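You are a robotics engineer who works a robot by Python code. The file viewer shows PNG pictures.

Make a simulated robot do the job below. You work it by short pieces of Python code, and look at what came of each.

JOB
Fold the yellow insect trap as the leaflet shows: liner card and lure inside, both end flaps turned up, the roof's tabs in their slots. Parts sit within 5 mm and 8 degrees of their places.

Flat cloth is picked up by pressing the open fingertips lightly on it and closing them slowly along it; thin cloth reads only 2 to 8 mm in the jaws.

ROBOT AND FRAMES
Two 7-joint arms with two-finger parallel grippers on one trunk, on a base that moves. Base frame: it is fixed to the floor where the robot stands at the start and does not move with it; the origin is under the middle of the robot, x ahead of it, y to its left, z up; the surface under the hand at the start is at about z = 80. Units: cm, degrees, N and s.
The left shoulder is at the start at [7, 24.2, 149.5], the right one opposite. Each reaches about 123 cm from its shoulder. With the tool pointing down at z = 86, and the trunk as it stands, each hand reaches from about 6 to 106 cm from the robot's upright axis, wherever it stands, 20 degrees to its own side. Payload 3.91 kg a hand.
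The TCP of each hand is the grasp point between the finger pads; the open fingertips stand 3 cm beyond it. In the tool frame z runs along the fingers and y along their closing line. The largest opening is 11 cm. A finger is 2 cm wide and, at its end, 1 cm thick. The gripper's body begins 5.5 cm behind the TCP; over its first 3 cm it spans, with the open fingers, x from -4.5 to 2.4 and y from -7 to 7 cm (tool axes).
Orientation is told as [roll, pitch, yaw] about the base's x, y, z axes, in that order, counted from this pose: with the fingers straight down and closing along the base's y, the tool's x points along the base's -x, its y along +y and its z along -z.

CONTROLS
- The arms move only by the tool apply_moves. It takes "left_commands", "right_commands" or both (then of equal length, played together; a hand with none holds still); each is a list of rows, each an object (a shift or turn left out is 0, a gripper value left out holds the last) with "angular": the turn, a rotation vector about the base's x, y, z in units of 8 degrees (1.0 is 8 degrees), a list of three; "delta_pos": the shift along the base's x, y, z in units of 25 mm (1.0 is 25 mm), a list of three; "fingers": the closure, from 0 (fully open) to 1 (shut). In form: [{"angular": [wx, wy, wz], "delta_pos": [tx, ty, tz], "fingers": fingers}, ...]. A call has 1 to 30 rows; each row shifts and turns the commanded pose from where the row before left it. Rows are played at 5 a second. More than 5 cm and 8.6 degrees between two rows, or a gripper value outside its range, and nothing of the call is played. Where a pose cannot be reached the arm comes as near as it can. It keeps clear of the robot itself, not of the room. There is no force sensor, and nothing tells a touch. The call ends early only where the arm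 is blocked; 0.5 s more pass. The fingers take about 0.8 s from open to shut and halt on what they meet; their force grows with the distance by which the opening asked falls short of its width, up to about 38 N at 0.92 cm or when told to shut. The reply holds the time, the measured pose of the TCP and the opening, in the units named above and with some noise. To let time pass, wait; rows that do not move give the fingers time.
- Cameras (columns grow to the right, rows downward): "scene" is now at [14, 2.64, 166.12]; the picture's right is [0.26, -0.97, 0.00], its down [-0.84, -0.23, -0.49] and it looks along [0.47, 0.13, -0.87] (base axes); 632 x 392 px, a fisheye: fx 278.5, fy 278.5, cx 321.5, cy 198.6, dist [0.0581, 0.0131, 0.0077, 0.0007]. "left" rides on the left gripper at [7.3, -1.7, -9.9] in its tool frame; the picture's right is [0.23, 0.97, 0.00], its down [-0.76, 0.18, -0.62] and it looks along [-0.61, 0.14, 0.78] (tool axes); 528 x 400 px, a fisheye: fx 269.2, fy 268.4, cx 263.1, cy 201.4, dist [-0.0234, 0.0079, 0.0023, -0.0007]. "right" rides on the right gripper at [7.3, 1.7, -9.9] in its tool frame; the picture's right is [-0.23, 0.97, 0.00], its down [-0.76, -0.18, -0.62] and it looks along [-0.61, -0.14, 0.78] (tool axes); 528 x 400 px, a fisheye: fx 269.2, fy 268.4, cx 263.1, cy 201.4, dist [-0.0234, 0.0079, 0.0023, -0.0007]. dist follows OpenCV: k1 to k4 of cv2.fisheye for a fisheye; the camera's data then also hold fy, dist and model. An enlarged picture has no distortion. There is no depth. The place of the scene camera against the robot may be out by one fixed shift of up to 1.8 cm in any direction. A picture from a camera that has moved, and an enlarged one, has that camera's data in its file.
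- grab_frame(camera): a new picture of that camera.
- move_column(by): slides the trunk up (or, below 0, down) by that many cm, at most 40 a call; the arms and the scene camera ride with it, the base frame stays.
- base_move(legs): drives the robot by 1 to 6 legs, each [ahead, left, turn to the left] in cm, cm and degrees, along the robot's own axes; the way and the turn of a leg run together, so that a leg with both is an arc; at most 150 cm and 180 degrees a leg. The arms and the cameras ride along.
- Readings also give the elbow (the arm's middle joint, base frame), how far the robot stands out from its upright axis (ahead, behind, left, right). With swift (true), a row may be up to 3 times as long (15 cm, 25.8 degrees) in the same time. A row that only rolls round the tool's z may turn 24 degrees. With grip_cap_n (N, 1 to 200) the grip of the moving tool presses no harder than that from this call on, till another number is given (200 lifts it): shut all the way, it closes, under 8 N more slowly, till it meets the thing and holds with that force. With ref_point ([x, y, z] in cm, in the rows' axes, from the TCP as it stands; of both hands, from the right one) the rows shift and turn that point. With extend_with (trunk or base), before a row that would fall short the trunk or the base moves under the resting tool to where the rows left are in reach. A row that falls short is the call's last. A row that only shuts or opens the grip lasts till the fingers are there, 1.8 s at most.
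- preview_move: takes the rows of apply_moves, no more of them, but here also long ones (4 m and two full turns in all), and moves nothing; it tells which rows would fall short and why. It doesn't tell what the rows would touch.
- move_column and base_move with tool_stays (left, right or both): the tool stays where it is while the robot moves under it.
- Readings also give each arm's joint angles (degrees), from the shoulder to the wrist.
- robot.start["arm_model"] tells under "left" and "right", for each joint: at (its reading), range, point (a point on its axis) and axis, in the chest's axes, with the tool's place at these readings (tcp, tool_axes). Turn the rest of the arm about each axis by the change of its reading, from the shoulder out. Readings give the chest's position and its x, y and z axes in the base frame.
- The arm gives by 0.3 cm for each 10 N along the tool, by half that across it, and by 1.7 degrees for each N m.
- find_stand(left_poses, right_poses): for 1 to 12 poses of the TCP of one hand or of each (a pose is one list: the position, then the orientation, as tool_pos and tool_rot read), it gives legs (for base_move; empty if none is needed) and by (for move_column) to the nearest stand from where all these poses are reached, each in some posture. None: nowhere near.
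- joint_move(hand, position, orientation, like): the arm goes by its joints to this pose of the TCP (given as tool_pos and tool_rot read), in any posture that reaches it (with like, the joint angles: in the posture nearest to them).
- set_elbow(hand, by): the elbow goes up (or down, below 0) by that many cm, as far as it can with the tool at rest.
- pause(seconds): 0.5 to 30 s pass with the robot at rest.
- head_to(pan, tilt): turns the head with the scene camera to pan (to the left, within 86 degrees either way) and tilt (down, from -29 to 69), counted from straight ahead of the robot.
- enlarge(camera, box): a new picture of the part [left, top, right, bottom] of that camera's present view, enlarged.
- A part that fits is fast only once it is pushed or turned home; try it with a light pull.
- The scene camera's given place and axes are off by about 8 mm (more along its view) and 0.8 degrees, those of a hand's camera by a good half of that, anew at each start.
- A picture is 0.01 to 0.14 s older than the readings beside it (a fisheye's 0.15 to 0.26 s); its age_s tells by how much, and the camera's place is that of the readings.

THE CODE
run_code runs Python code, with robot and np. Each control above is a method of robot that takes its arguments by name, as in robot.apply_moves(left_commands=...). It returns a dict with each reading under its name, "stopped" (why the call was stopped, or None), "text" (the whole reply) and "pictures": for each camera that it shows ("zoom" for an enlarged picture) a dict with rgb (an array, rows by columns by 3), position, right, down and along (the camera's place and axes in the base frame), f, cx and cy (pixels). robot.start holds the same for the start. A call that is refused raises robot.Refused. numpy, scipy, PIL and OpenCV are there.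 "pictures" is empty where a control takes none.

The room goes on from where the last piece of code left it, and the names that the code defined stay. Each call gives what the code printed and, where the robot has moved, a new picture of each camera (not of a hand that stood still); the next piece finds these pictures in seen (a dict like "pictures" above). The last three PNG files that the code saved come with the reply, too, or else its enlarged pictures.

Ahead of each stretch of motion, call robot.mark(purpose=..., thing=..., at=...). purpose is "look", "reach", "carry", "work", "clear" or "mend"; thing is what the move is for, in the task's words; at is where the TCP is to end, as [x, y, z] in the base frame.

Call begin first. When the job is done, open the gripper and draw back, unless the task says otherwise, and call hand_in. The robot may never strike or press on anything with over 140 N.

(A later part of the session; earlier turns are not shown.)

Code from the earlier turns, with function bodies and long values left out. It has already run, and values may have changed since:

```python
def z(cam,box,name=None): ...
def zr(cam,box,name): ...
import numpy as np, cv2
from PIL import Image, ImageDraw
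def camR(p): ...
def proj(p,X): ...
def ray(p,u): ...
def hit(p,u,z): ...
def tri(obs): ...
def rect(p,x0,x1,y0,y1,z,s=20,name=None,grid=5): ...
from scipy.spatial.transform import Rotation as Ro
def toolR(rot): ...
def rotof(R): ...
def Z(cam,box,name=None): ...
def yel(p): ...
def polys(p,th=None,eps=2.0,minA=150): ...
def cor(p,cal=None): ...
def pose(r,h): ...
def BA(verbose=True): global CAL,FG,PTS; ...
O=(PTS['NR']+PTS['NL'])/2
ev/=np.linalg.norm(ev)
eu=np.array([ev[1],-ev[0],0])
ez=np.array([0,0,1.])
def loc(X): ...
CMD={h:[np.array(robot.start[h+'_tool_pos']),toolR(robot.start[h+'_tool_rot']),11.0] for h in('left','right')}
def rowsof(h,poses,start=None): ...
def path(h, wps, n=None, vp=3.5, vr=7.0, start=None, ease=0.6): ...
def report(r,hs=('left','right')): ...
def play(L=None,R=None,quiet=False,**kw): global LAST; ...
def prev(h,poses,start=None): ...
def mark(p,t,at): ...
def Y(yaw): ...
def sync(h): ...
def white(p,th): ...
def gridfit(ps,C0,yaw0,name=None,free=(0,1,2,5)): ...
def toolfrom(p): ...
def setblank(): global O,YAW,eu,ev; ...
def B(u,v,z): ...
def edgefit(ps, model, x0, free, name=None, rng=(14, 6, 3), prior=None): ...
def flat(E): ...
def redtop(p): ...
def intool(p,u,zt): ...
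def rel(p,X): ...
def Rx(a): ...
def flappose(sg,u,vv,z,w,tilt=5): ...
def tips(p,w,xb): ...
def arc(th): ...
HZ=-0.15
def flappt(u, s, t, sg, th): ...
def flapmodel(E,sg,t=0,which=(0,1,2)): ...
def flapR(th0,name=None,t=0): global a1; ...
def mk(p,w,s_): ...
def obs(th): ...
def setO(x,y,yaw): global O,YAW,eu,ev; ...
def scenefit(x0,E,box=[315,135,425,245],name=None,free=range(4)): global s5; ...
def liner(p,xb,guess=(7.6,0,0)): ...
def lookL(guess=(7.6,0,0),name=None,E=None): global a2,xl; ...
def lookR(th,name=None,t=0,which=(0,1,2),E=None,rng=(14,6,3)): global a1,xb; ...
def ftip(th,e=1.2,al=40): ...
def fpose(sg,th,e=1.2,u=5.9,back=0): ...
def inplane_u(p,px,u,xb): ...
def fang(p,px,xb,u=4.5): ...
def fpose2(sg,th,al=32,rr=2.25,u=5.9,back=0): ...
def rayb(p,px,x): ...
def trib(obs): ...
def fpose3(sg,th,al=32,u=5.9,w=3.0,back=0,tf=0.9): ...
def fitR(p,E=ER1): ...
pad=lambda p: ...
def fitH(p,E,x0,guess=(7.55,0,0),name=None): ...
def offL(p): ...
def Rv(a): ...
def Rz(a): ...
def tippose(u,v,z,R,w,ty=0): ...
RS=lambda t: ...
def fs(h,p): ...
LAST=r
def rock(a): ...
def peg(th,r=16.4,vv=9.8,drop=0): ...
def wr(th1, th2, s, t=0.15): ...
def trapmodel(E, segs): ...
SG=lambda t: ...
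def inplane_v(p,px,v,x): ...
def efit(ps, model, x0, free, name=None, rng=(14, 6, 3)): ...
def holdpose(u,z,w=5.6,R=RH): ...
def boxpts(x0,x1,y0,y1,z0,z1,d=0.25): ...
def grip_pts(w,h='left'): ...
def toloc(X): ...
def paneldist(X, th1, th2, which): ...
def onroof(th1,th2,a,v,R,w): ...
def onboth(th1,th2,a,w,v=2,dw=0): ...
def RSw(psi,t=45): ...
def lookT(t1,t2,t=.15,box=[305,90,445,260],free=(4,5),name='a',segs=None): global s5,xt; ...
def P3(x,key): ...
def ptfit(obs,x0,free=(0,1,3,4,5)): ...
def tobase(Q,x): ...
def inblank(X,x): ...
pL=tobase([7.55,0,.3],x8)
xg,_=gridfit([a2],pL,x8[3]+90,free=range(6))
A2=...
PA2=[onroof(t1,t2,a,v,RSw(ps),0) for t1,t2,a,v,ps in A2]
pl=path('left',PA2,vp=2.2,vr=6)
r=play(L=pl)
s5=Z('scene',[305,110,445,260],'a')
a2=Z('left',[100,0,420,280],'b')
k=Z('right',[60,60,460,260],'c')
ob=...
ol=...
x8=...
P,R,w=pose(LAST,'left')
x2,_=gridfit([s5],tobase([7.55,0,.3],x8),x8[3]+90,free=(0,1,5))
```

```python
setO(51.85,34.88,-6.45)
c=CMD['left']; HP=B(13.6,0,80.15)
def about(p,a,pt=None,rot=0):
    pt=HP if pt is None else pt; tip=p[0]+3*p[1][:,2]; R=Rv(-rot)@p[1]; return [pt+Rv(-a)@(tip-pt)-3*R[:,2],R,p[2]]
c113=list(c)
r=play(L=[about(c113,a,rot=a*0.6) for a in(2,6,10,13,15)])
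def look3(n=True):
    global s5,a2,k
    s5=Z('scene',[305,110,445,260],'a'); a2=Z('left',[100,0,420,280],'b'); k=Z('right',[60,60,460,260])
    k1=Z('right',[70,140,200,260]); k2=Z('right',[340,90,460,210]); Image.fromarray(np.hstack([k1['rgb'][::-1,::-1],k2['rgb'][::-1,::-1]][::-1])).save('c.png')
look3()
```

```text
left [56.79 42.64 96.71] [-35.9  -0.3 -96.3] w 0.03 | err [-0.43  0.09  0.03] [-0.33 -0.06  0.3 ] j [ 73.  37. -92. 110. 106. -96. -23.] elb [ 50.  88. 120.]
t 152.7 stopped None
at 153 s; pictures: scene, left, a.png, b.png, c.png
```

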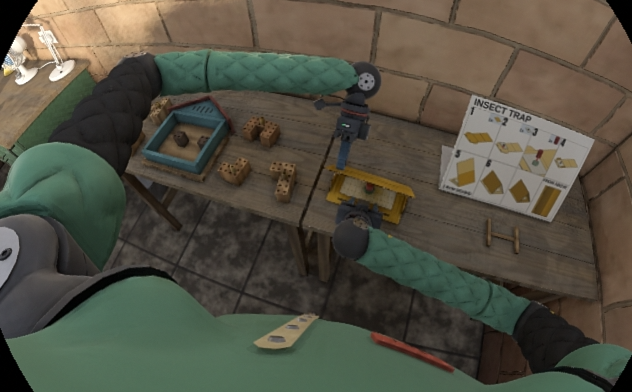

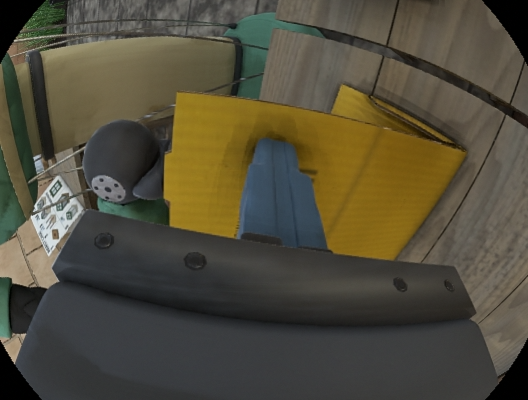

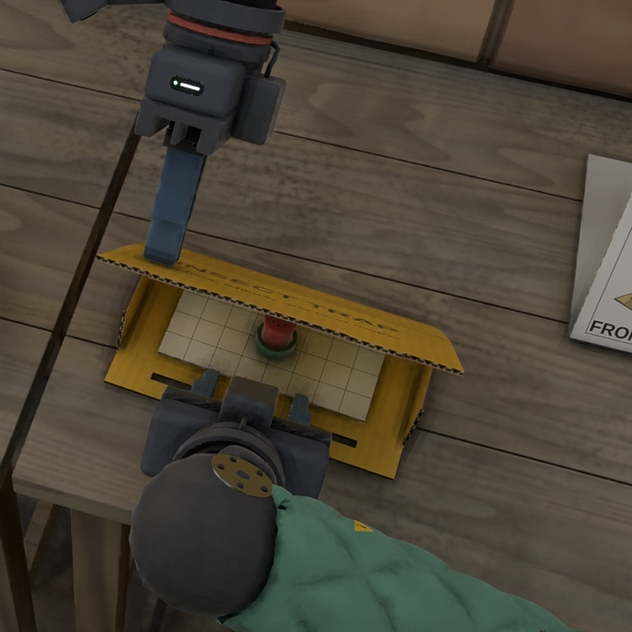

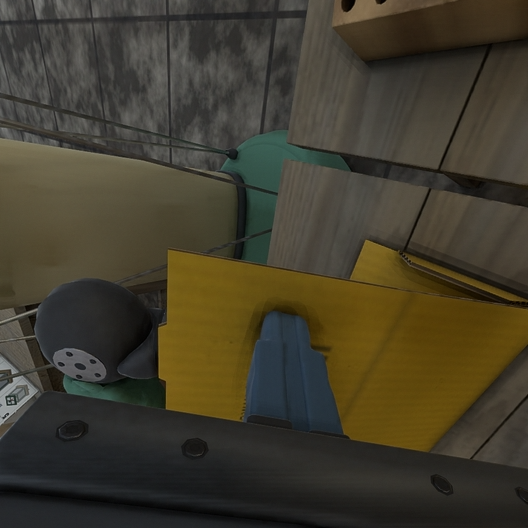

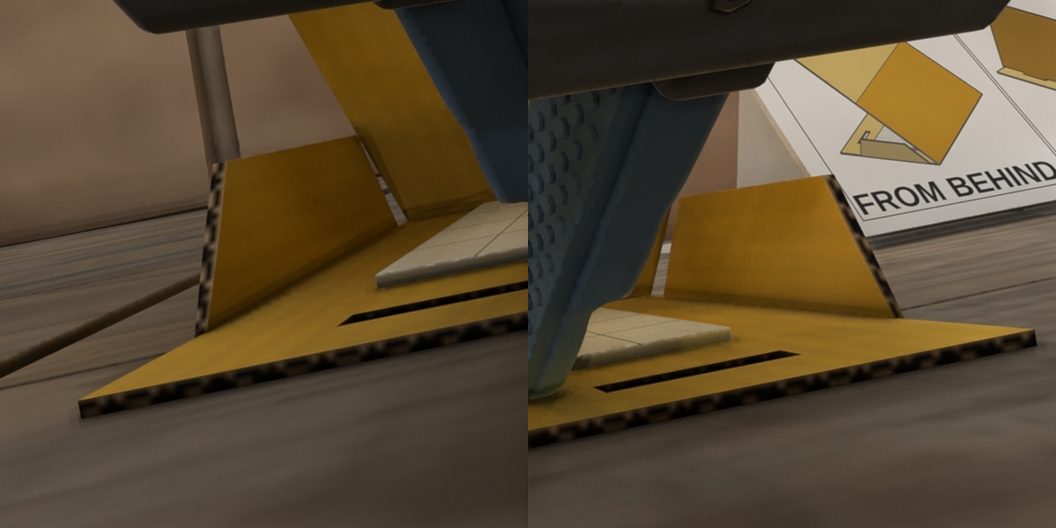

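```python
ob=[(s5,('f',0,11),(105,380)),(s5,('f',0,-11),(395,479)),(s5,('w',23.5,11,-.15),(97,256)),(s5,('w',23.5,-11,-.15),(464,372)),(s5,('w',12,11,-.15),(136,243)),(s5,('w',12,-11,-.15),(440,331))]
ol=[(a2,('f',0,11),(365,239)),(a2,('w',23.5,11,-.15),(168,251)),(a2,('w',12,11,-.15),(418,294))]
xt=np.array([51.85,34.88,80.3,-6.45,128,4])
print(ptfit(ob,xt)); print(ptfit(ob+ol,xt))
r=play(L=[about(c113,a,rot=a*0.6) for a in(17,19)])
look3()
```

```text
(array([ 52.06,  34.95,  80.3 ,  -5.57, 128.12,   5.25]), array([-2.6,  0.9, -1.9, -3.4, -1.8,  1.6, -1.1, -2.4, -1.3, -1.8,  8.6,  4.3]))
(array([ 52.1 ,  35.04,  80.3 ,  -5.72, 127.81,   6.1 ]), array([-3.6, -0.2, -3.2, -3.8, -3.2,  1. , -3.2, -2.2, -1.9, -3.7,  7.7,  3. , -1.2,  2. ,  1.6,  1.9, -3.7,  0.5]))
left [55.97 42.67 96.02] [-33.5  -0.2 -96.4] w 0.03 | err [-0.2  -0.    0.06] [-0.24 -0.07  0.2 ] j [ 72.  38. -93. 112. 103. -95. -22.] elb [ 50.  88. 120.]
t 153.4 stopped None
at 153 s; pictures: scene, left, a.png, b.png, c.png
```

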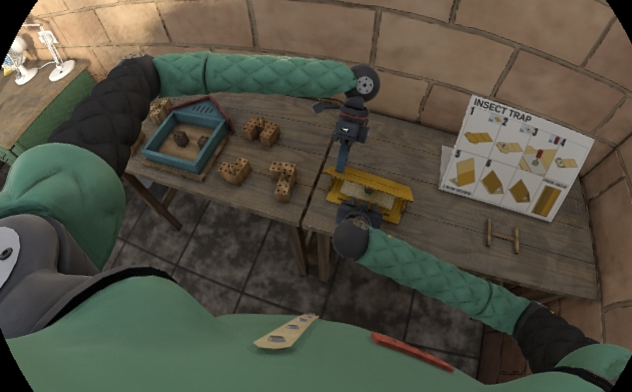

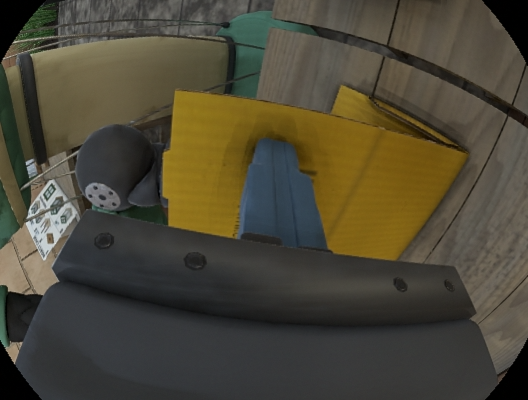

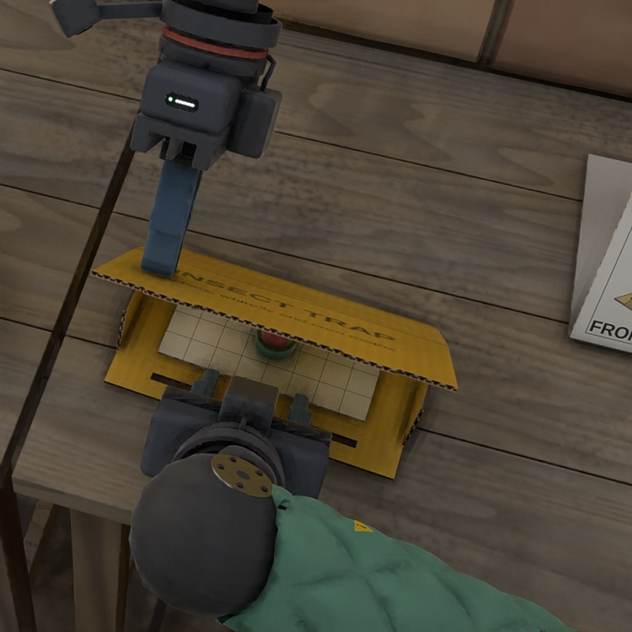

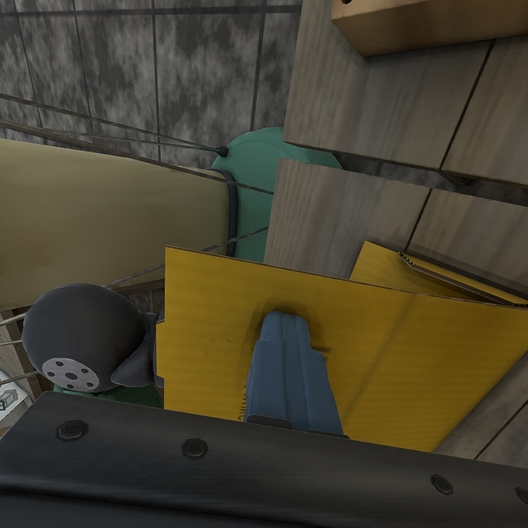

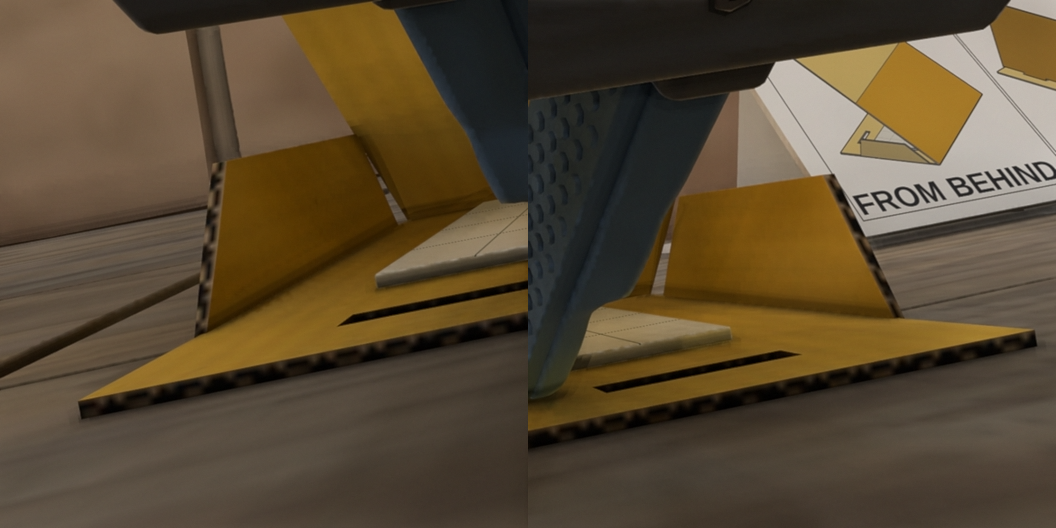

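```python
def fit_sc(FL,FR,RL,extra=[],x0=None):
    ob=[(s5,('w',23.5,11,-.15),FL),(s5,('w',23.5,-11,-.15),FR),(s5,('w',12,11,-.15),RL)]+extra
    return ptfit(ob,x0 if x0 is not None else [51.95,34.9,80.3,-6.2,130,6],(4,5))
print(fit_sc((92,271),(457,388),(139,246),[(a2,('w',23.5,11,-.15),(165,248)),(a2,('w',12,11,-.15),(417,294))]))
r=play(L=[about(c113,a,rot=a*0.6) for a in(20.5,22)])
look3()
```

```text
(array([ 51.95,  34.9 ,  80.3 ,  -6.2 , 130.5 ,   5.6 ]), array([-0.7,  3.4, -0.6,  2.5, -4.6,  2.5,  4.2, 12.5, -2.5,  7.9]))
left [55.23 42.71 95.41] [-32.   -0.1 -96.5] w 0.03 | err [-0.18 -0.05  0.04] [-0.11  0.21  0.1 ] j [ 72.  38. -93. 113. 101. -94. -21.] elb [ 50.  89. 119.]
t 154.3 stopped None
at 154 s; pictures: scene, left, a.png, b.png, c.png
```

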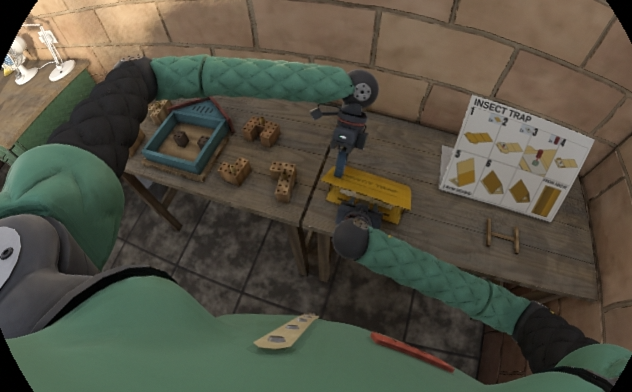

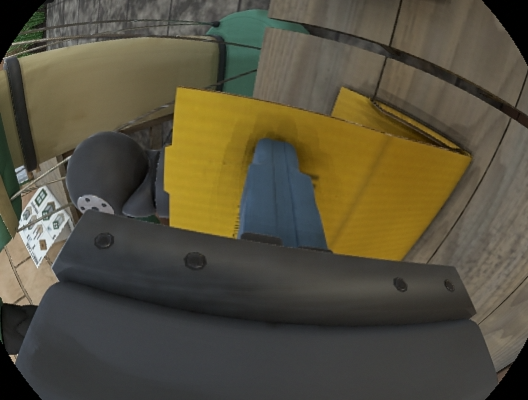

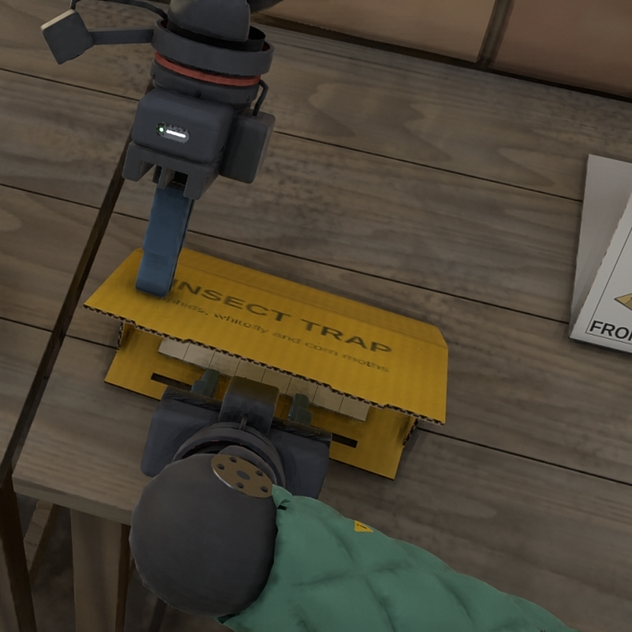

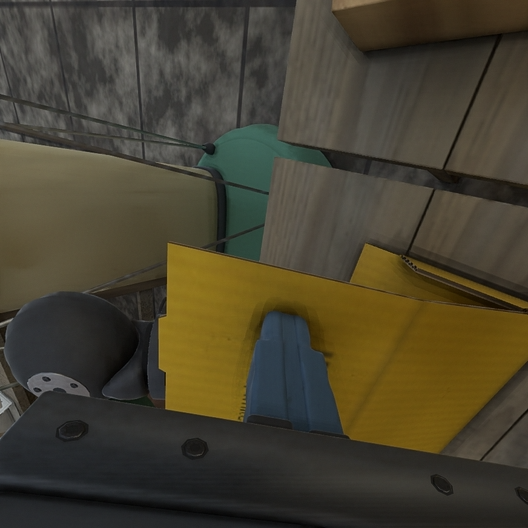

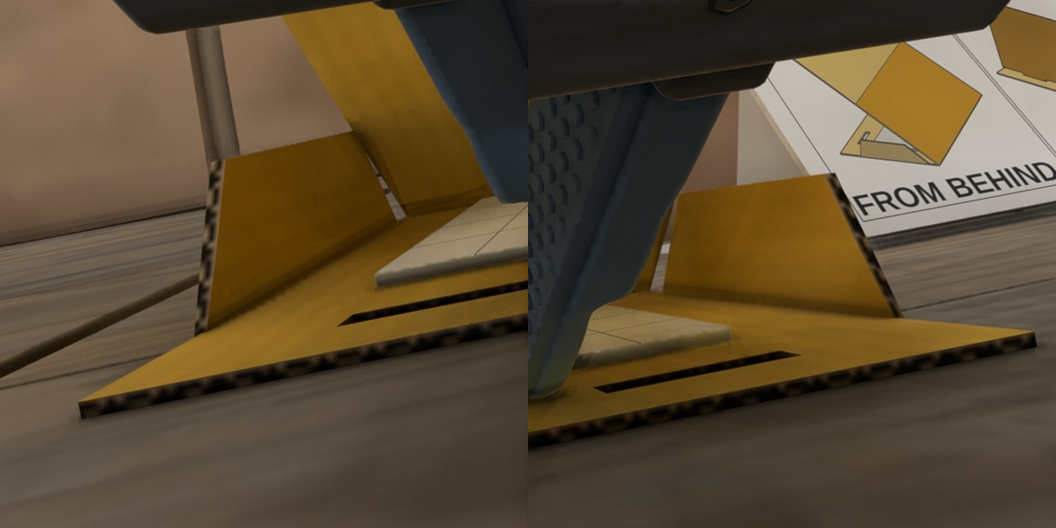

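```python
print(fit_sc((84,304),(445,421),(140,249),[(a2,('w',23.5,11,-.15),(168,243)),(a2,('w',12,11,-.15),(424,300))]))
xt=np.array([51.9,34.9,80.3,-6.3,130.5,15]); setO(51.9,34.9,-6.3)
P,R,w=pose(LAST,'left'); tp=loc(P+3*R[:,2]); print(tp, tp[[0,2]]-wr(130.5,15,12,0), np.linalg.norm(tp[[0,2]]-wr(130.5,15,12,0)))
print('cmd tip',loc(CMD['left'][0]+3*CMD['left'][1][:,2]))
def nearon(th1,th2,a,t,w,v=7.9,off=np.zeros(3)):
    q=wr(th1,th2,12+a,-.15); R=Rv(t)@Y(YAW-90)
    return [B(q[0],v,O[2]+q[1])-R@np.array([0,-w/2,3])+off,R,w]
print('tool y',(Rv(30)@Y(YAW-90))[:,1])
cr=CMD['right']; eg=cr[0]+cr[1]@np.array([1,0,3]); print(loc(eg))
def rh(p): R=Rv(-(p-50))@cr[1]; return [eg-R@np.array([1,0,3]),R,cr[2]]
PRs=[rh(p) for p in(51,53,55.5,58,60.5,63,65,66)]
prev('right',PRs)
Fr,Br=grip_pts(5.6,'right')
for p in(50,66):
    hp=rh(p); XR=hp[0]+[0,0,1.05]+np.vstack([Fr,Br[:-len(boxpts(-4,4,-4,4,-23,-12.5,.8))]])@hp[1].T; L=toloc(XR)
    print(p,[round(paneldist(XR,130.5,t,1)[1],1) for t in(15,22,30,36,42,48)],'lowest over table',L[L[:,0]>-9.2][:,2].min(), L[L[:,2]<0.2][:,0].round(1)[[0,-1]])
for th2 in(15,22,30,42,52,62,75): print(th2,onboth(130.5,th2,6.3,9)[1:])
```

```text
(array([ 51.95,  34.9 ,  80.3 ,  -6.2 , 130.76,  14.87]), array([-0.4,  0.9, -1.1,  0.7, -6. ,  0.4,  3.1,  7.2, -3.6,  5.5]))
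[ 0.86  8.13 12.57] [-4.94  3.59] 6.110123135007287
cmd tip [ 1.05  8.21 12.52]
tool y [ 0.86 -0.1  -0.5 ]
[ 2.08  0.08 -1.2 ]
every row is in reach
50 [np.float64(2.5), np.float64(1.1), np.float64(0.0), np.float64(0.0), np.float64(0.0), np.float64(0.0)] lowest over table -0.15000000000000568 [2.5 1.9]
66 [np.float64(5.5), np.float64(4.6), np.float64(3.2), np.float64(2.0), np.float64(0.8), np.float64(0.0)] lowest over table -0.2039050132810587 [  2.1 -11.6]
15 (np.float64(39.0), np.float64(2.7))
22 (np.float64(34.2), np.float64(2.8))
30 (np.float64(28.9), np.float64(2.9))
42 (np.float64(21.3), np.float64(3.2))
52 (np.float64(15.6), np.float64(3.5))
62 (np.float64(10.7), np.float64(3.9))
75 (np.float64(6.0), np.float64(4.8))
at 154 s; pictures: scene
```

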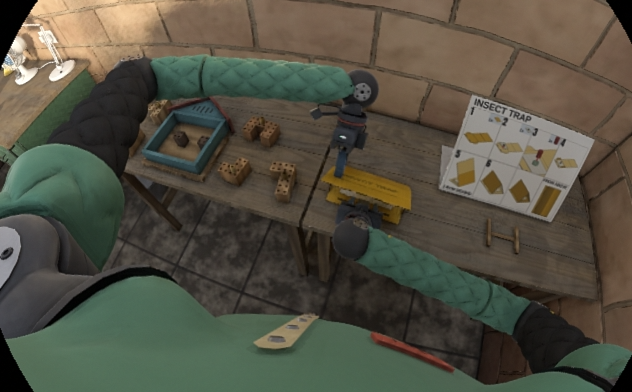

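```python
OFF=0.19*eu
seq=[(15.5,32,1.0),(16,32,2.3),(17,32,3.6),(18,31.5,5),(19,31,6.4),(21,30,7.8),(23,29,9),(26,27.3,9),(30,25,9),(35,21.8,9),(39,19.3,9),(41,18,9)]
pl=[nearon(130.7,t2,6.15,t,w,8.1,OFF) for t2,t,w in seq]
print(robot.preview_move(left_commands=rowsof('left',pl),right_commands=rowsof('right',PRs+[PRs[-1]]*4))['text'])
mark('work','roof panel',pl[-1][0])
r=play(L=pl,R=PRs)
look3()
```

```text
every row is in reach
left [57.65 42.14 91.89] [-18.6   0.  -96.1] w 9.02 | err [-0.22 -0.25  0.14] [0.06 0.6  0.2 ] j [ 72.  39. -95. 114.  87. -87. -20.] elb [ 49.  89. 119.]
right [51.74 35.11 82.34] [ -0.4 -67.7  -3. ] w 5.5 | err [0.09 0.19 1.11] [ 0.56 -1.76  0.11] j [ 23.  29. -81. 121. -41. -89.  84.] elb [ 26. -14.  88.]
t 157.0 stopped None
at 157 s; pictures: scene, right, left, a.png, b.png, c.png
```

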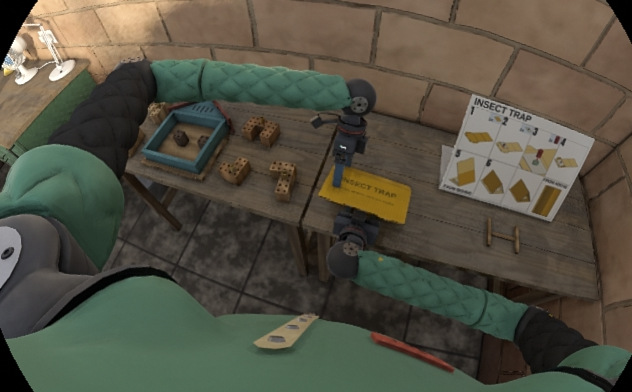

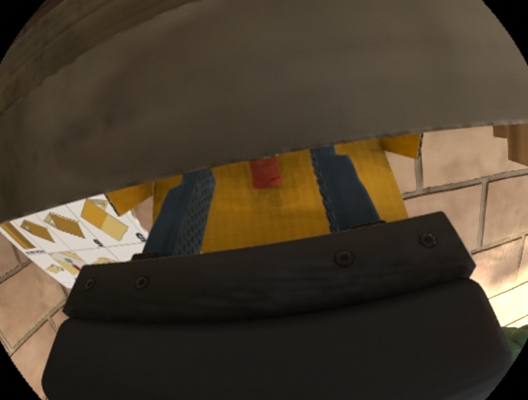

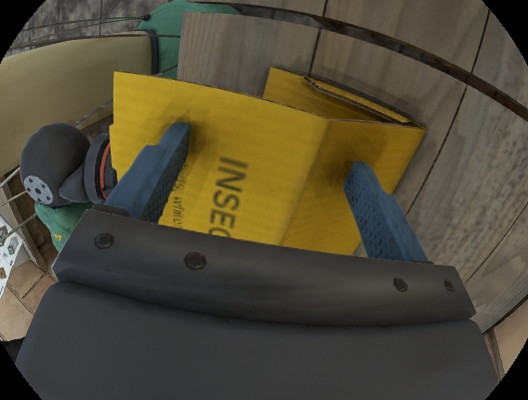

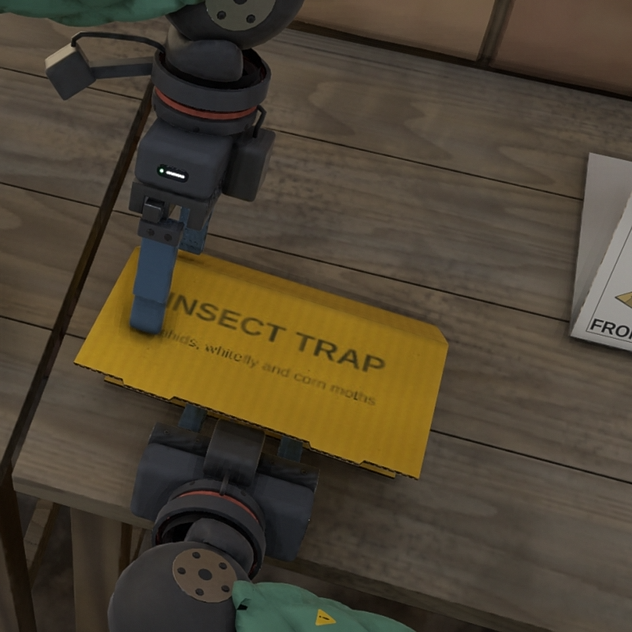

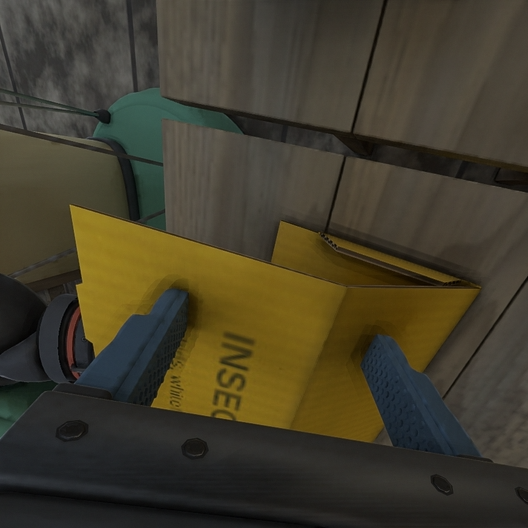

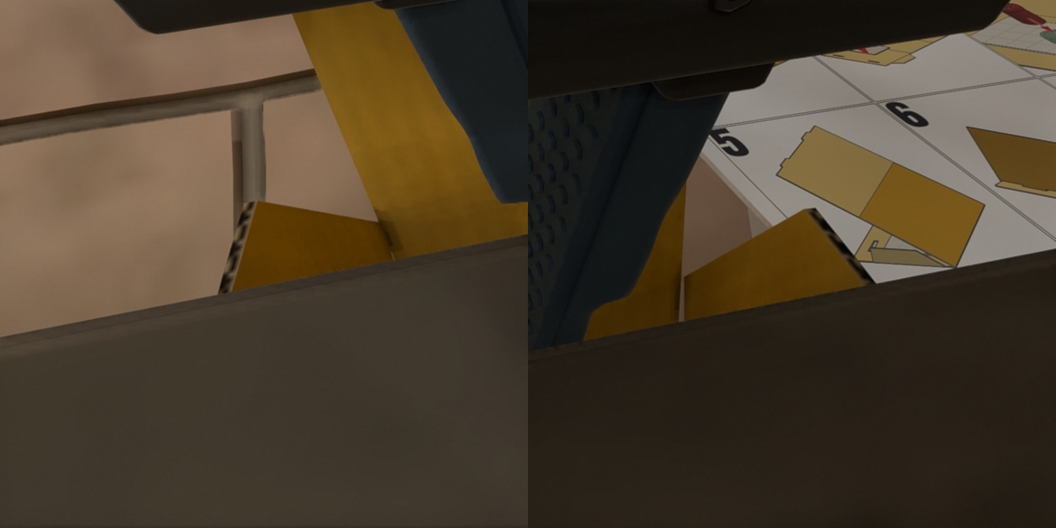

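```python
cr=CMD['right']
pr=[[cr[0]+[0,0,.6],cr[1],5.6],[cr[0]+[0,0,1.2],cr[1],5.6]]
pr+=path('right',[(cr[0]+[0,0,1.45]-2*eu,None,None),(cr[0]+[0,0,2]-6*eu,Rv(4)@cr[1],None),tippose(-7.5,0,85,Rv(-50)@Y(YAW),5.6)],start=pr[-1],vp=2.2)
prev('right',pr)
mark('clear','trap floor',pr[-1][0])
r=play(R=pr); report(r,['left'])
def look3():
    global s5,a2,k
    s5=Z('scene',[305,130,445,270],'a'); a2=Z('left',[100,0,440,280],'b'); k=Z('right',[140,30,400,230]); Image.fromarray(k['rgb'][::-1,::-1]).save('c.png')
look3()
```

```text
every row is in reach
right [42.28 36.16 87.06] [ -0.4 -50.5  -5.8] w 5.5 | err [0.12 0.18 0.13] [-0.31 -0.47  0.19] j [  18.   25.  -78.  133.  -29. -105.   76.] elb [ 23. -10.  85.]
t 159.7 stopped None
left [57.69 42.11 91.88] [-18.6  -0.1 -96.1] w 9.06 | err [-0.18 -0.28  0.13] [-0.03  0.61  0.2 ] j [ 72.  39. -95. 114.  87. -87. -20.] elb [ 49.  89. 119.]
t 159.7 stopped None
at 160 s; pictures: scene, right, a.png, b.png, c.png
```

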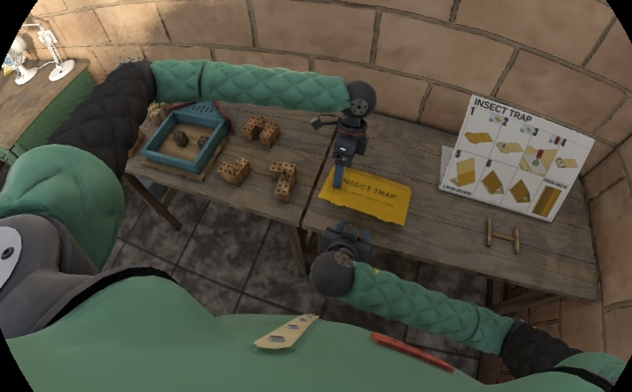

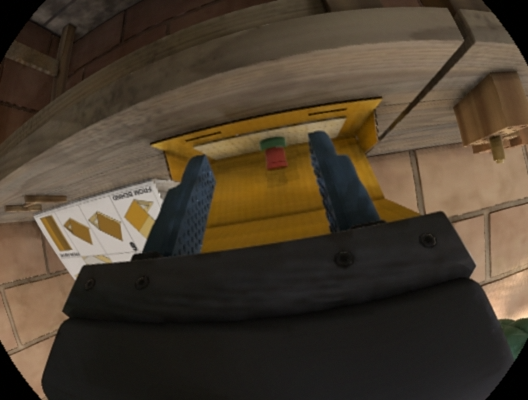

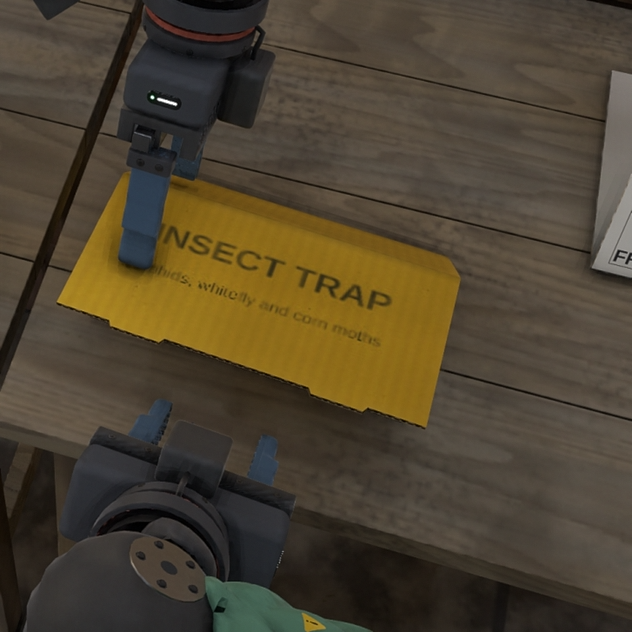

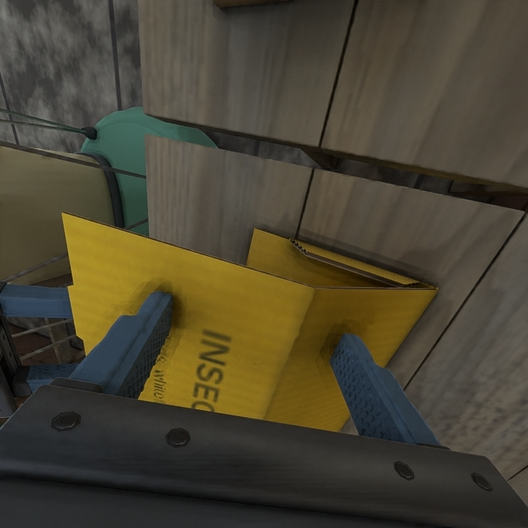

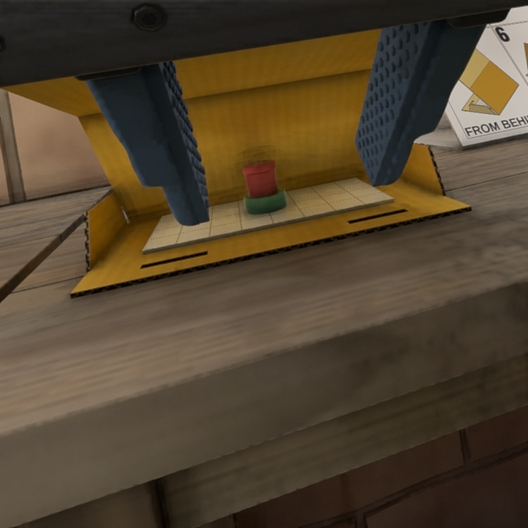

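```python
def flipk(u): return (527-u[0],527-u[1])
def state(NL,CL,RL,FL,x0,kNL=None,kNR=None):
    ob=[(a2,('f',0,11),NL),(a2,('w',0,11,-.15),CL),(a2,('w',12,11,-.15),RL),(a2,('w',23.5,11,-.15),FL)]
    x,res=ptfit(ob,x0,(0,1,2,4,5)); print(x,res)
    P,R=toolfrom(a2); w=LAST['left_width']
    for s_ in(-1,1):
        t=inblank(P+R@np.array([0,s_*w/2,3]),x); d=t[[0,2]]-wr(x[4],x[5],12,0); a=np.radians(x[4]+x[5]) if s_<0 else np.radians(x[4])
        print('tip',t,'from ridge',round(abs(d@[np.cos(a),np.sin(a)]),2),'off face',round(d@[np.sin(a),-np.cos(a)]-.15,2))
    print('tab',wr(x[4],x[5],23.9,0))
    if kNL:
        print(ptfit([(k,('f',0,11),flipk(kNL)),(k,('f',0,-11),flipk(kNR))],[*x[:2],80.15,*x[3:]],(0,1,3)))
    return x
xt=state((255,229),(437,289),(314,288),(62,212),[51.9,34.9,80.3,-6.3,130.7,41],(71,293),(471,206))
print(ptfit([(s5,('w',23.5,11,-.15),(57,302)),(s5,('w',23.5,-11,-.15),(427,427)),(s5,('w',12,-11,-.15),(460,277))],xt,(0,1,3,5)))
```

```text
[ 52.01  35.18  80.31  -6.3  131.2   38.6 ] [-1.6 -0.9  0.9  0.4  0.2 -1.2  0.2  1.4]
tip [-0.4   7.72 10.23] from ridge 6.24 off face 0.1
tip [8.2  7.74 7.38] from ridge 2.78 off face 0.74
tab [-6.02 10.99]
(array([ 52.11,  34.85,  80.15,  -5.74, 131.2 ,  38.6 ]), array([ 1.6,  1.3, -1.1,  2.9]))
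(array([ 52.1 ,  34.86,  80.31,  -6.11, 131.2 ,  39.96]), array([ 0.7,  0.6, -0.8, -1. ,  0.2,  0.7]))
at 160 s; pictures: none, as the robot has not moved
```

```python
setO(52.0,34.95,-6.2)
OFF=0.15*eu+0.2*ev+[0,0,-0.1]
def two(th1,th2,a,b,gap=0,v=8.0,sq=0,off=None):
    q=wr(th1,th2,12+a,-.15); f=wr(th1,th2,12-b,-.15-gap); c=f-q; t=np.degrees(np.arctan2(-c[1],c[0])); m=(f+q)/2
    R=Rv(t)@Y(YAW-90); return [B(m[0],v,O[2]+m[1])-R@np.array([0,0,3])+(OFF if off is None else off),R,min(11,np.linalg.norm(c)-sq)]
print(two(131.2,38.6,6.24,2.78,.64),CMD['left'])
pl=[two(*s_) for s_ in((131.2,42,6.25,3.2,.6),(131.2,47,6.25,3.9,.55),(131.2,53,6.25,4.8,.5),(131.2,59,6.25,5.7,.4),(131,65,6.25,6.3,.25),(130,71,6.25,6.4,0),(128.3,77,6.25,6.4),(126,83,6.25,6.4),(124,88,6.25,6.4))]
print([round(p[2],1) for p in pl]); prev('left',pl)
mark('work','roof panel',pl[-1][0])
r=play(L=pl)
look3()
```

```text
[array([57.8 , 42.57, 91.77]), array([[ 0.11,  0.94, -0.31],
       [ 0.99, -0.1 ,  0.03],
       [-0.  , -0.31, -0.95]]), np.float64(8.995167192990747)] [array([57.87, 42.39, 91.75]), array([[ 0.11,  0.95, -0.31],
       [ 0.99, -0.1 ,  0.03],
       [ 0.  , -0.31, -0.95]]), 9]
[np.float64(9.3), np.float64(9.8), np.float64(10.3), np.float64(10.8), np.float64(10.9), np.float64(10.5), np.float64(10.1), np.float64(9.7), np.float64(9.3)]
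every row is in reach
left [59.44 42.33 88.89] [-13.3   0.  -96.3] w 9.31 | err [-0.26 -0.03  0.17] [ 0.07  0.65 -0.1 ] j [ 70.  38. -96. 113.  80. -84. -21.] elb [ 49.  89. 118.]
t 161.8 stopped None
at 162 s; pictures: scene, left, a.png, b.png, c.png
```

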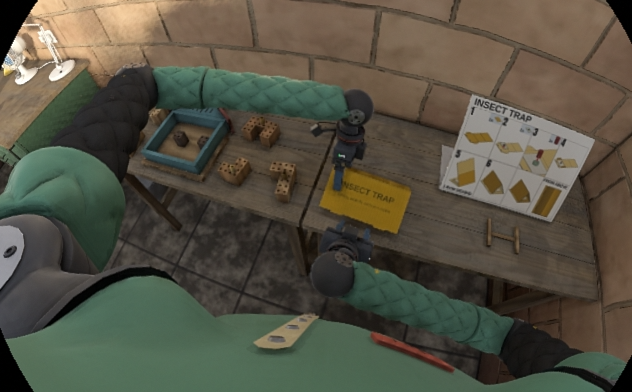

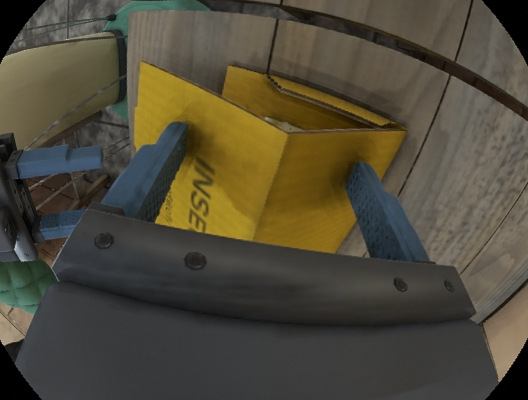

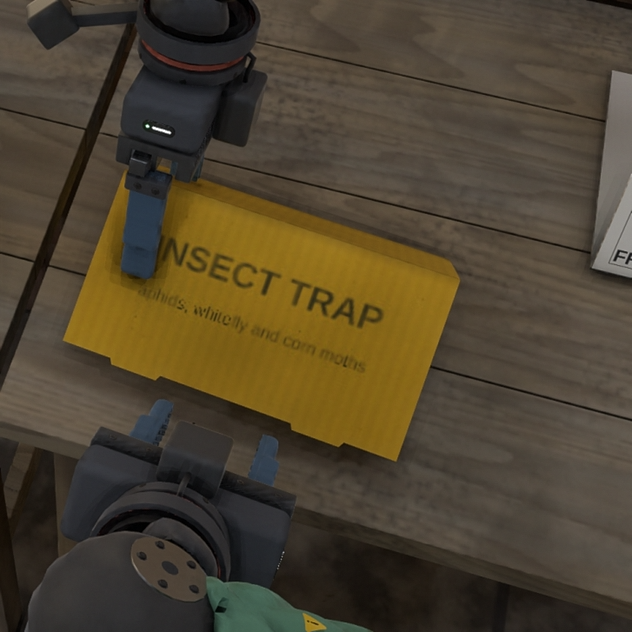

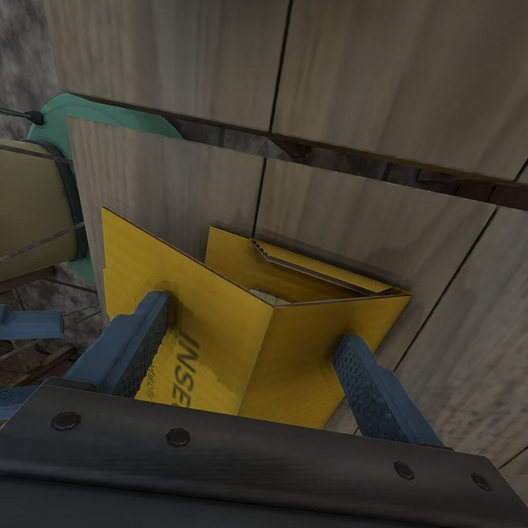

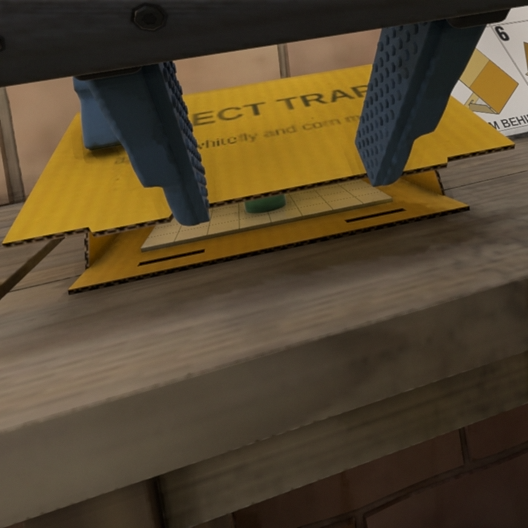

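```python
import inspect
look3()
print(CMD)
```

```text
{'left': [array([59.7 , 42.36, 88.72]), array([[ 0.11,  0.97, -0.22],
       [ 0.99, -0.11,  0.02],
       [-0.  , -0.22, -0.98]]), np.float64(9.308629192710706)], 'right': [array([42.16, 35.98, 86.93]), array([[-0.64,  0.11,  0.76],
       [ 0.07,  0.99, -0.08],
       [-0.77, -0.  , -0.64]]), 5.6]}
at 162 s; pictures: a.png, b.png, c.png
```

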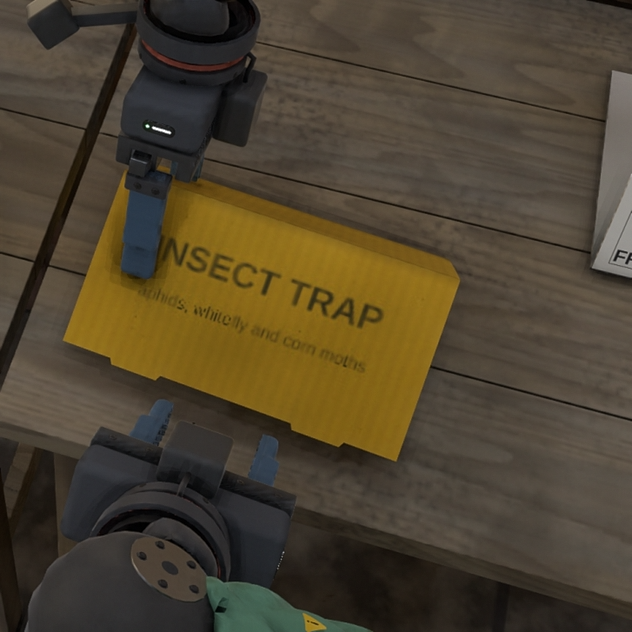

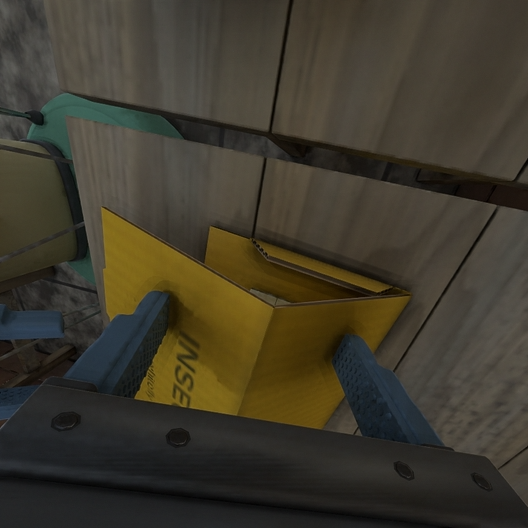

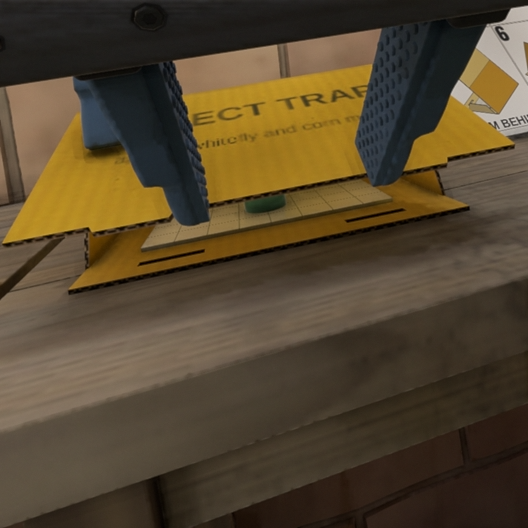

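```python
x=state((210,227),(411,294),(275,308),(104,207),[52.01,35.18,80.31,-6.3,130,75],(69,291),(469,205))
print(O,YAW,HZ,OFF)
for t1,t2 in [(130,75),(130,85),(128,92),(126,100),(121,96),(119,103),(116.5,110),(117,118),(120,120),(118,120),(119,121)]:
    print(t1,t2,wr(t1,t2,23.9,0),wr(t1,t2,23.5,0))
```

```text
[ 52.29  35.26  80.25  -6.3  130.25  76.6 ] [-2.4  0.4  2.1 -2.1  0.3 -2.2 -0.3  4.6]
tip [0.88 7.91 6.71] from ridge 5.48 off face 0.04
tip [9.94 7.92 4.58] from ridge 6.02 off face 0.11
tab [-4.77  3.64]
(array([ 52.26,  34.98,  80.15,  -6.3 , 130.25,  76.6 ]), array([ 0.9,  0.7, -0.6,  1.6]))
[52.   34.95 80.3 ] -6.2 -0.15 [ 0.17  0.18 -0.1 ]
130 75 [-4.9   4.01] [-4.54  4.18]
130 85 [-3.86  2.22] [-3.53  2.45]
128 92 [-2.9   1.66] [-2.6   1.91]
126 100 [-1.72  1.  ] [-1.44  1.29]
121 96 [-2.08  2.97] [-1.76  3.22]
119 103 [-1.06  2.38] [-0.76  2.65]
116.5 110 [0.05 1.96] [0.33 2.25]
117 118 [1.33 0.79] [1.56 1.12]
120 120 [ 1.65 -0.06] [1.85 0.28]
118 120 [1.66 0.35] [1.87 0.69]
119 121 [1.83 0.04] [2.03 0.39]
at 162 s; pictures: none, as the robot has not moved
```

```python
setO(52.28,35.0,-6.3)
p0=two(130.25,76.6,5.48,6.02,gap=0.1,off=np.zeros(3)); print('model',p0[0],p0[2],'cmd',CMD['left'][0],'meas',pose(LAST,'left')[0])
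print(np.degrees(Ro.from_matrix(p0[1]@CMD['left'][1].T).as_rotvec()))
OFF=0.15*eu+0.2*ev-0.1*ez
wps=[two(125,86,5.5,6.0),two(121.5,95,5.5,6.0),two(119,103,5.5,6.0)]
for w in wps: print(w[0],w[2])
mark('work','roof of the insect trap',wps[-1][0])
play(L=path('left',wps,n=10))
look3()
```

```text
model [59.21 42.28 88.84] 9.276378567296593 cmd [59.7  42.36 88.72] meas [59.44 42.33 88.89]
[ 0.04  0.39 -0.1 ]
[60.13 42.38 89.02] 8.621913024334576
[60.7  42.32 89.1 ] 7.99896960211093
[61.14 42.27 89.1 ] 7.404048212583401
left [60.9  42.21 89.24] [-12.8  -0.1 -96.2] w 7.46 | err [-0.24 -0.06  0.14] [-0.07  0.28  0.1 ] j [ 70.  38. -95. 112.  81. -84. -22.] elb [ 49.  89. 118.]
t 164.4 stopped None
at 164 s; pictures: scene, left, a.png, b.png, c.png
```

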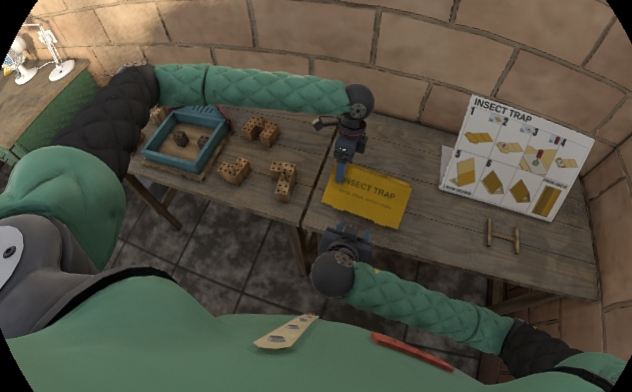

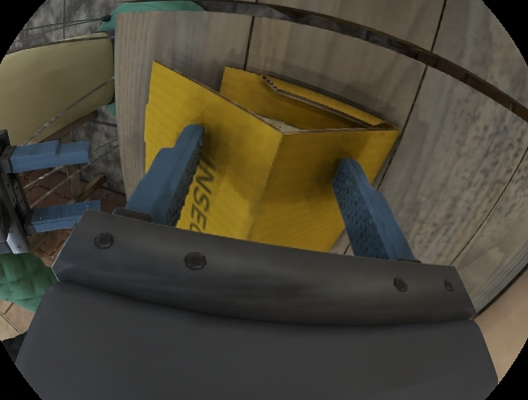

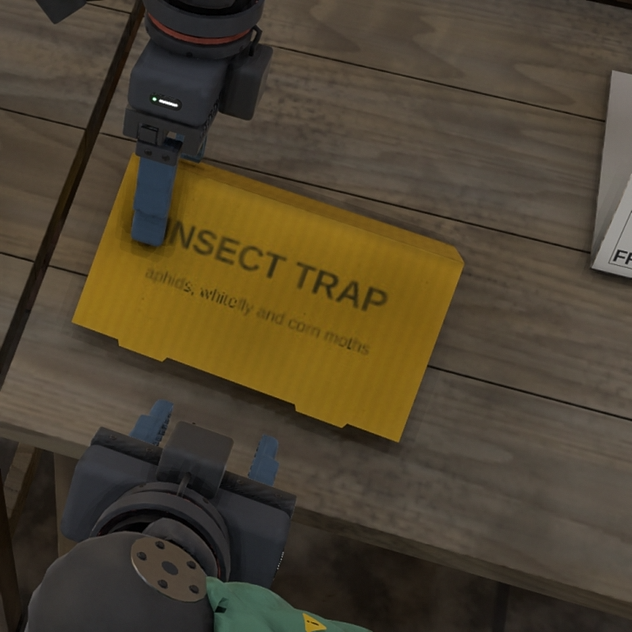

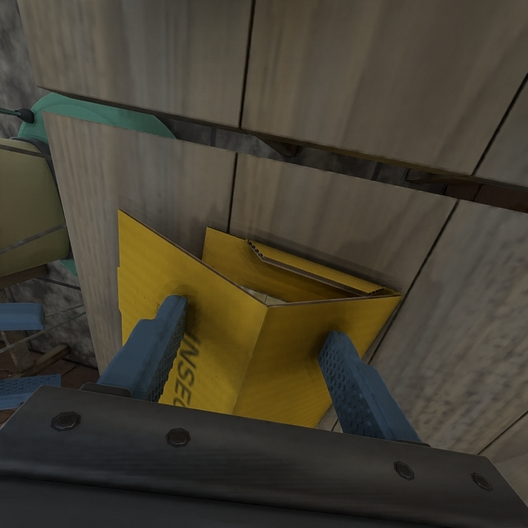

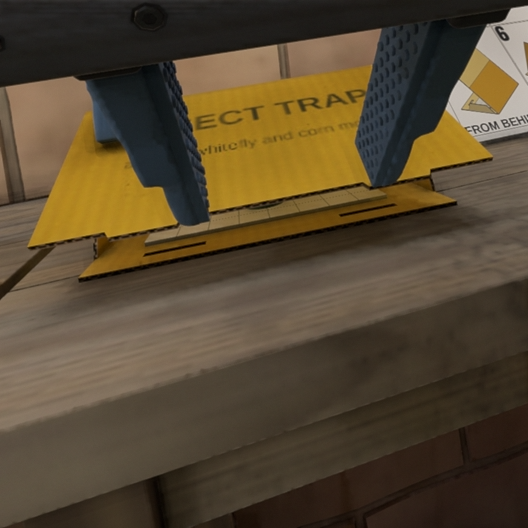

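```python
x=state((206,227),(402,295),(269,307),(119,209),[53.3,35.18,80.31,-6.3,130,85],(79,279),(457,203))
```

```text
[ 53.8   34.99  80.36  -6.3  130.06  81.38] [-2.   1.   2.6 -3.8 -0.1 -1.7 -0.4  5.1]
tip [2.08 8.08 6.82] from ridge 4.4 off face -0.06
tip [9.35 8.11 5.16] from ridge 5.2 off face 0.02
tab [-4.28  2.83]
(array([ 53.56,  34.95,  80.15,  -8.06, 130.06,  81.38]), array([ 1.9,  1.8, -1.3,  3. ]))
at 164 s; pictures: none, as the robot has not moved
```

```python
lf=Z('scene',[430,85,600,235],'a')
k1=Z('right',[290,110,410,200]); Image.fromarray(k1['rgb'][::-1,::-1]).save('b.png')
k2=Z('right',[140,140,260,230]); Image.fromarray(k2['rgb'][::-1,::-1]).save('c.png')
```

```text
at 164 s; pictures: a.png, b.png, c.png
```

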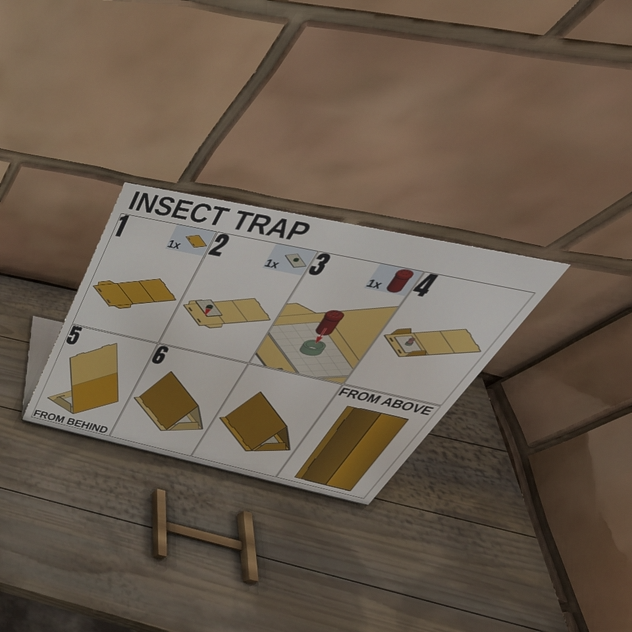

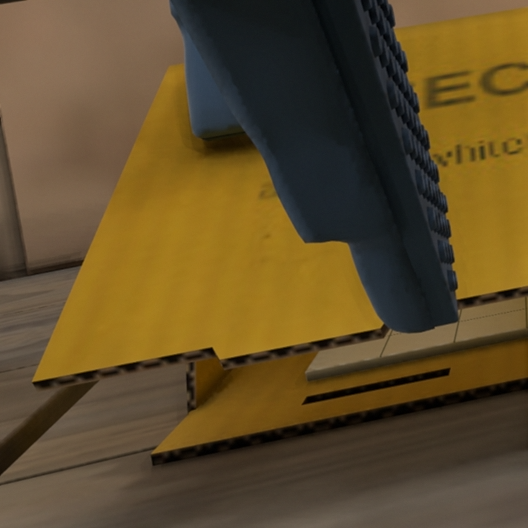

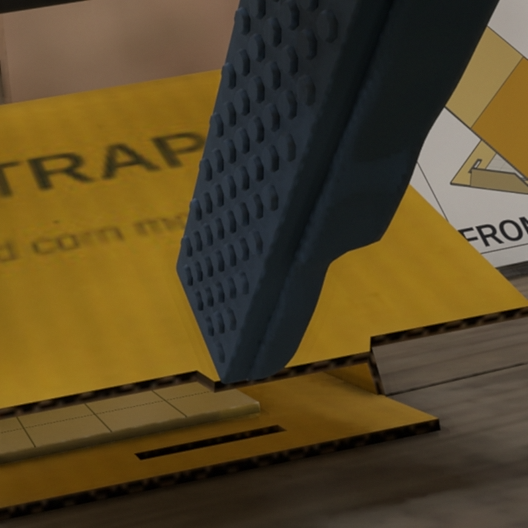

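```python
ob=[(a2,('f',0,11),(206,227)),(a2,('w',0,11,-.15),(402,295)),(a2,('w',12,11,-.15),(269,307)),(a2,('w',23.5,11,-.15),(119,209)),
    (k1,('f',0,11),flipk((152,455))),(k2,('f',0,-11),flipk((440,420))),(k1,('w',23.5,11,-.15),flipk((33,382))),(k,('w',23.5,-11,-.15),flipk((493,157))),
    (k1,('w',12,11,-.15),flipk((169,66))),
    (s5,('w',23.5,11,-.15),(72,322)),(s5,('w',23.5,-11,-.15),(401,442)),(s5,('w',12,-11,-.15),(463,263))]
for sel in [range(12),range(4,9),range(9,12)]:
    fr=(0,1,2,3,4,5) if len(sel)>3 else (0,1,3,5)
    print(ptfit([ob[i] for i in sel],[53.7,35,80.3,-7,130,81],fr))
```

```text
(array([ 53.65,  34.93,  80.08,  -7.74, 131.05,  79.15]), array([ 1.3,  2.3, -0.2,  1.5, -0.6, -0.4, -0.7,  3.5,  1.7, -0.7, -1. ,  1. , -0.2, -0.3, -1. ,  0.9,  0.5, -1.4,  0.4, -1.9, -3.5, -2.9, -0.6,
        0. ]))
(array([ 53.69,  34.96,  80.08,  -8.  , 130.96,  79.38]), array([ 1.6,  0.2, -0.3,  0.3, -0.6,  0.2, -0. ,  0.4, -0.5, -1.2]))
(array([ 53.17,  34.89,  80.3 ,  -7.39, 130.  ,  78.81]), array([-0.7,  0.5, -0.6, -0.9,  1.3,  0.3]))
at 164 s; pictures: none, as the robot has not moved
```

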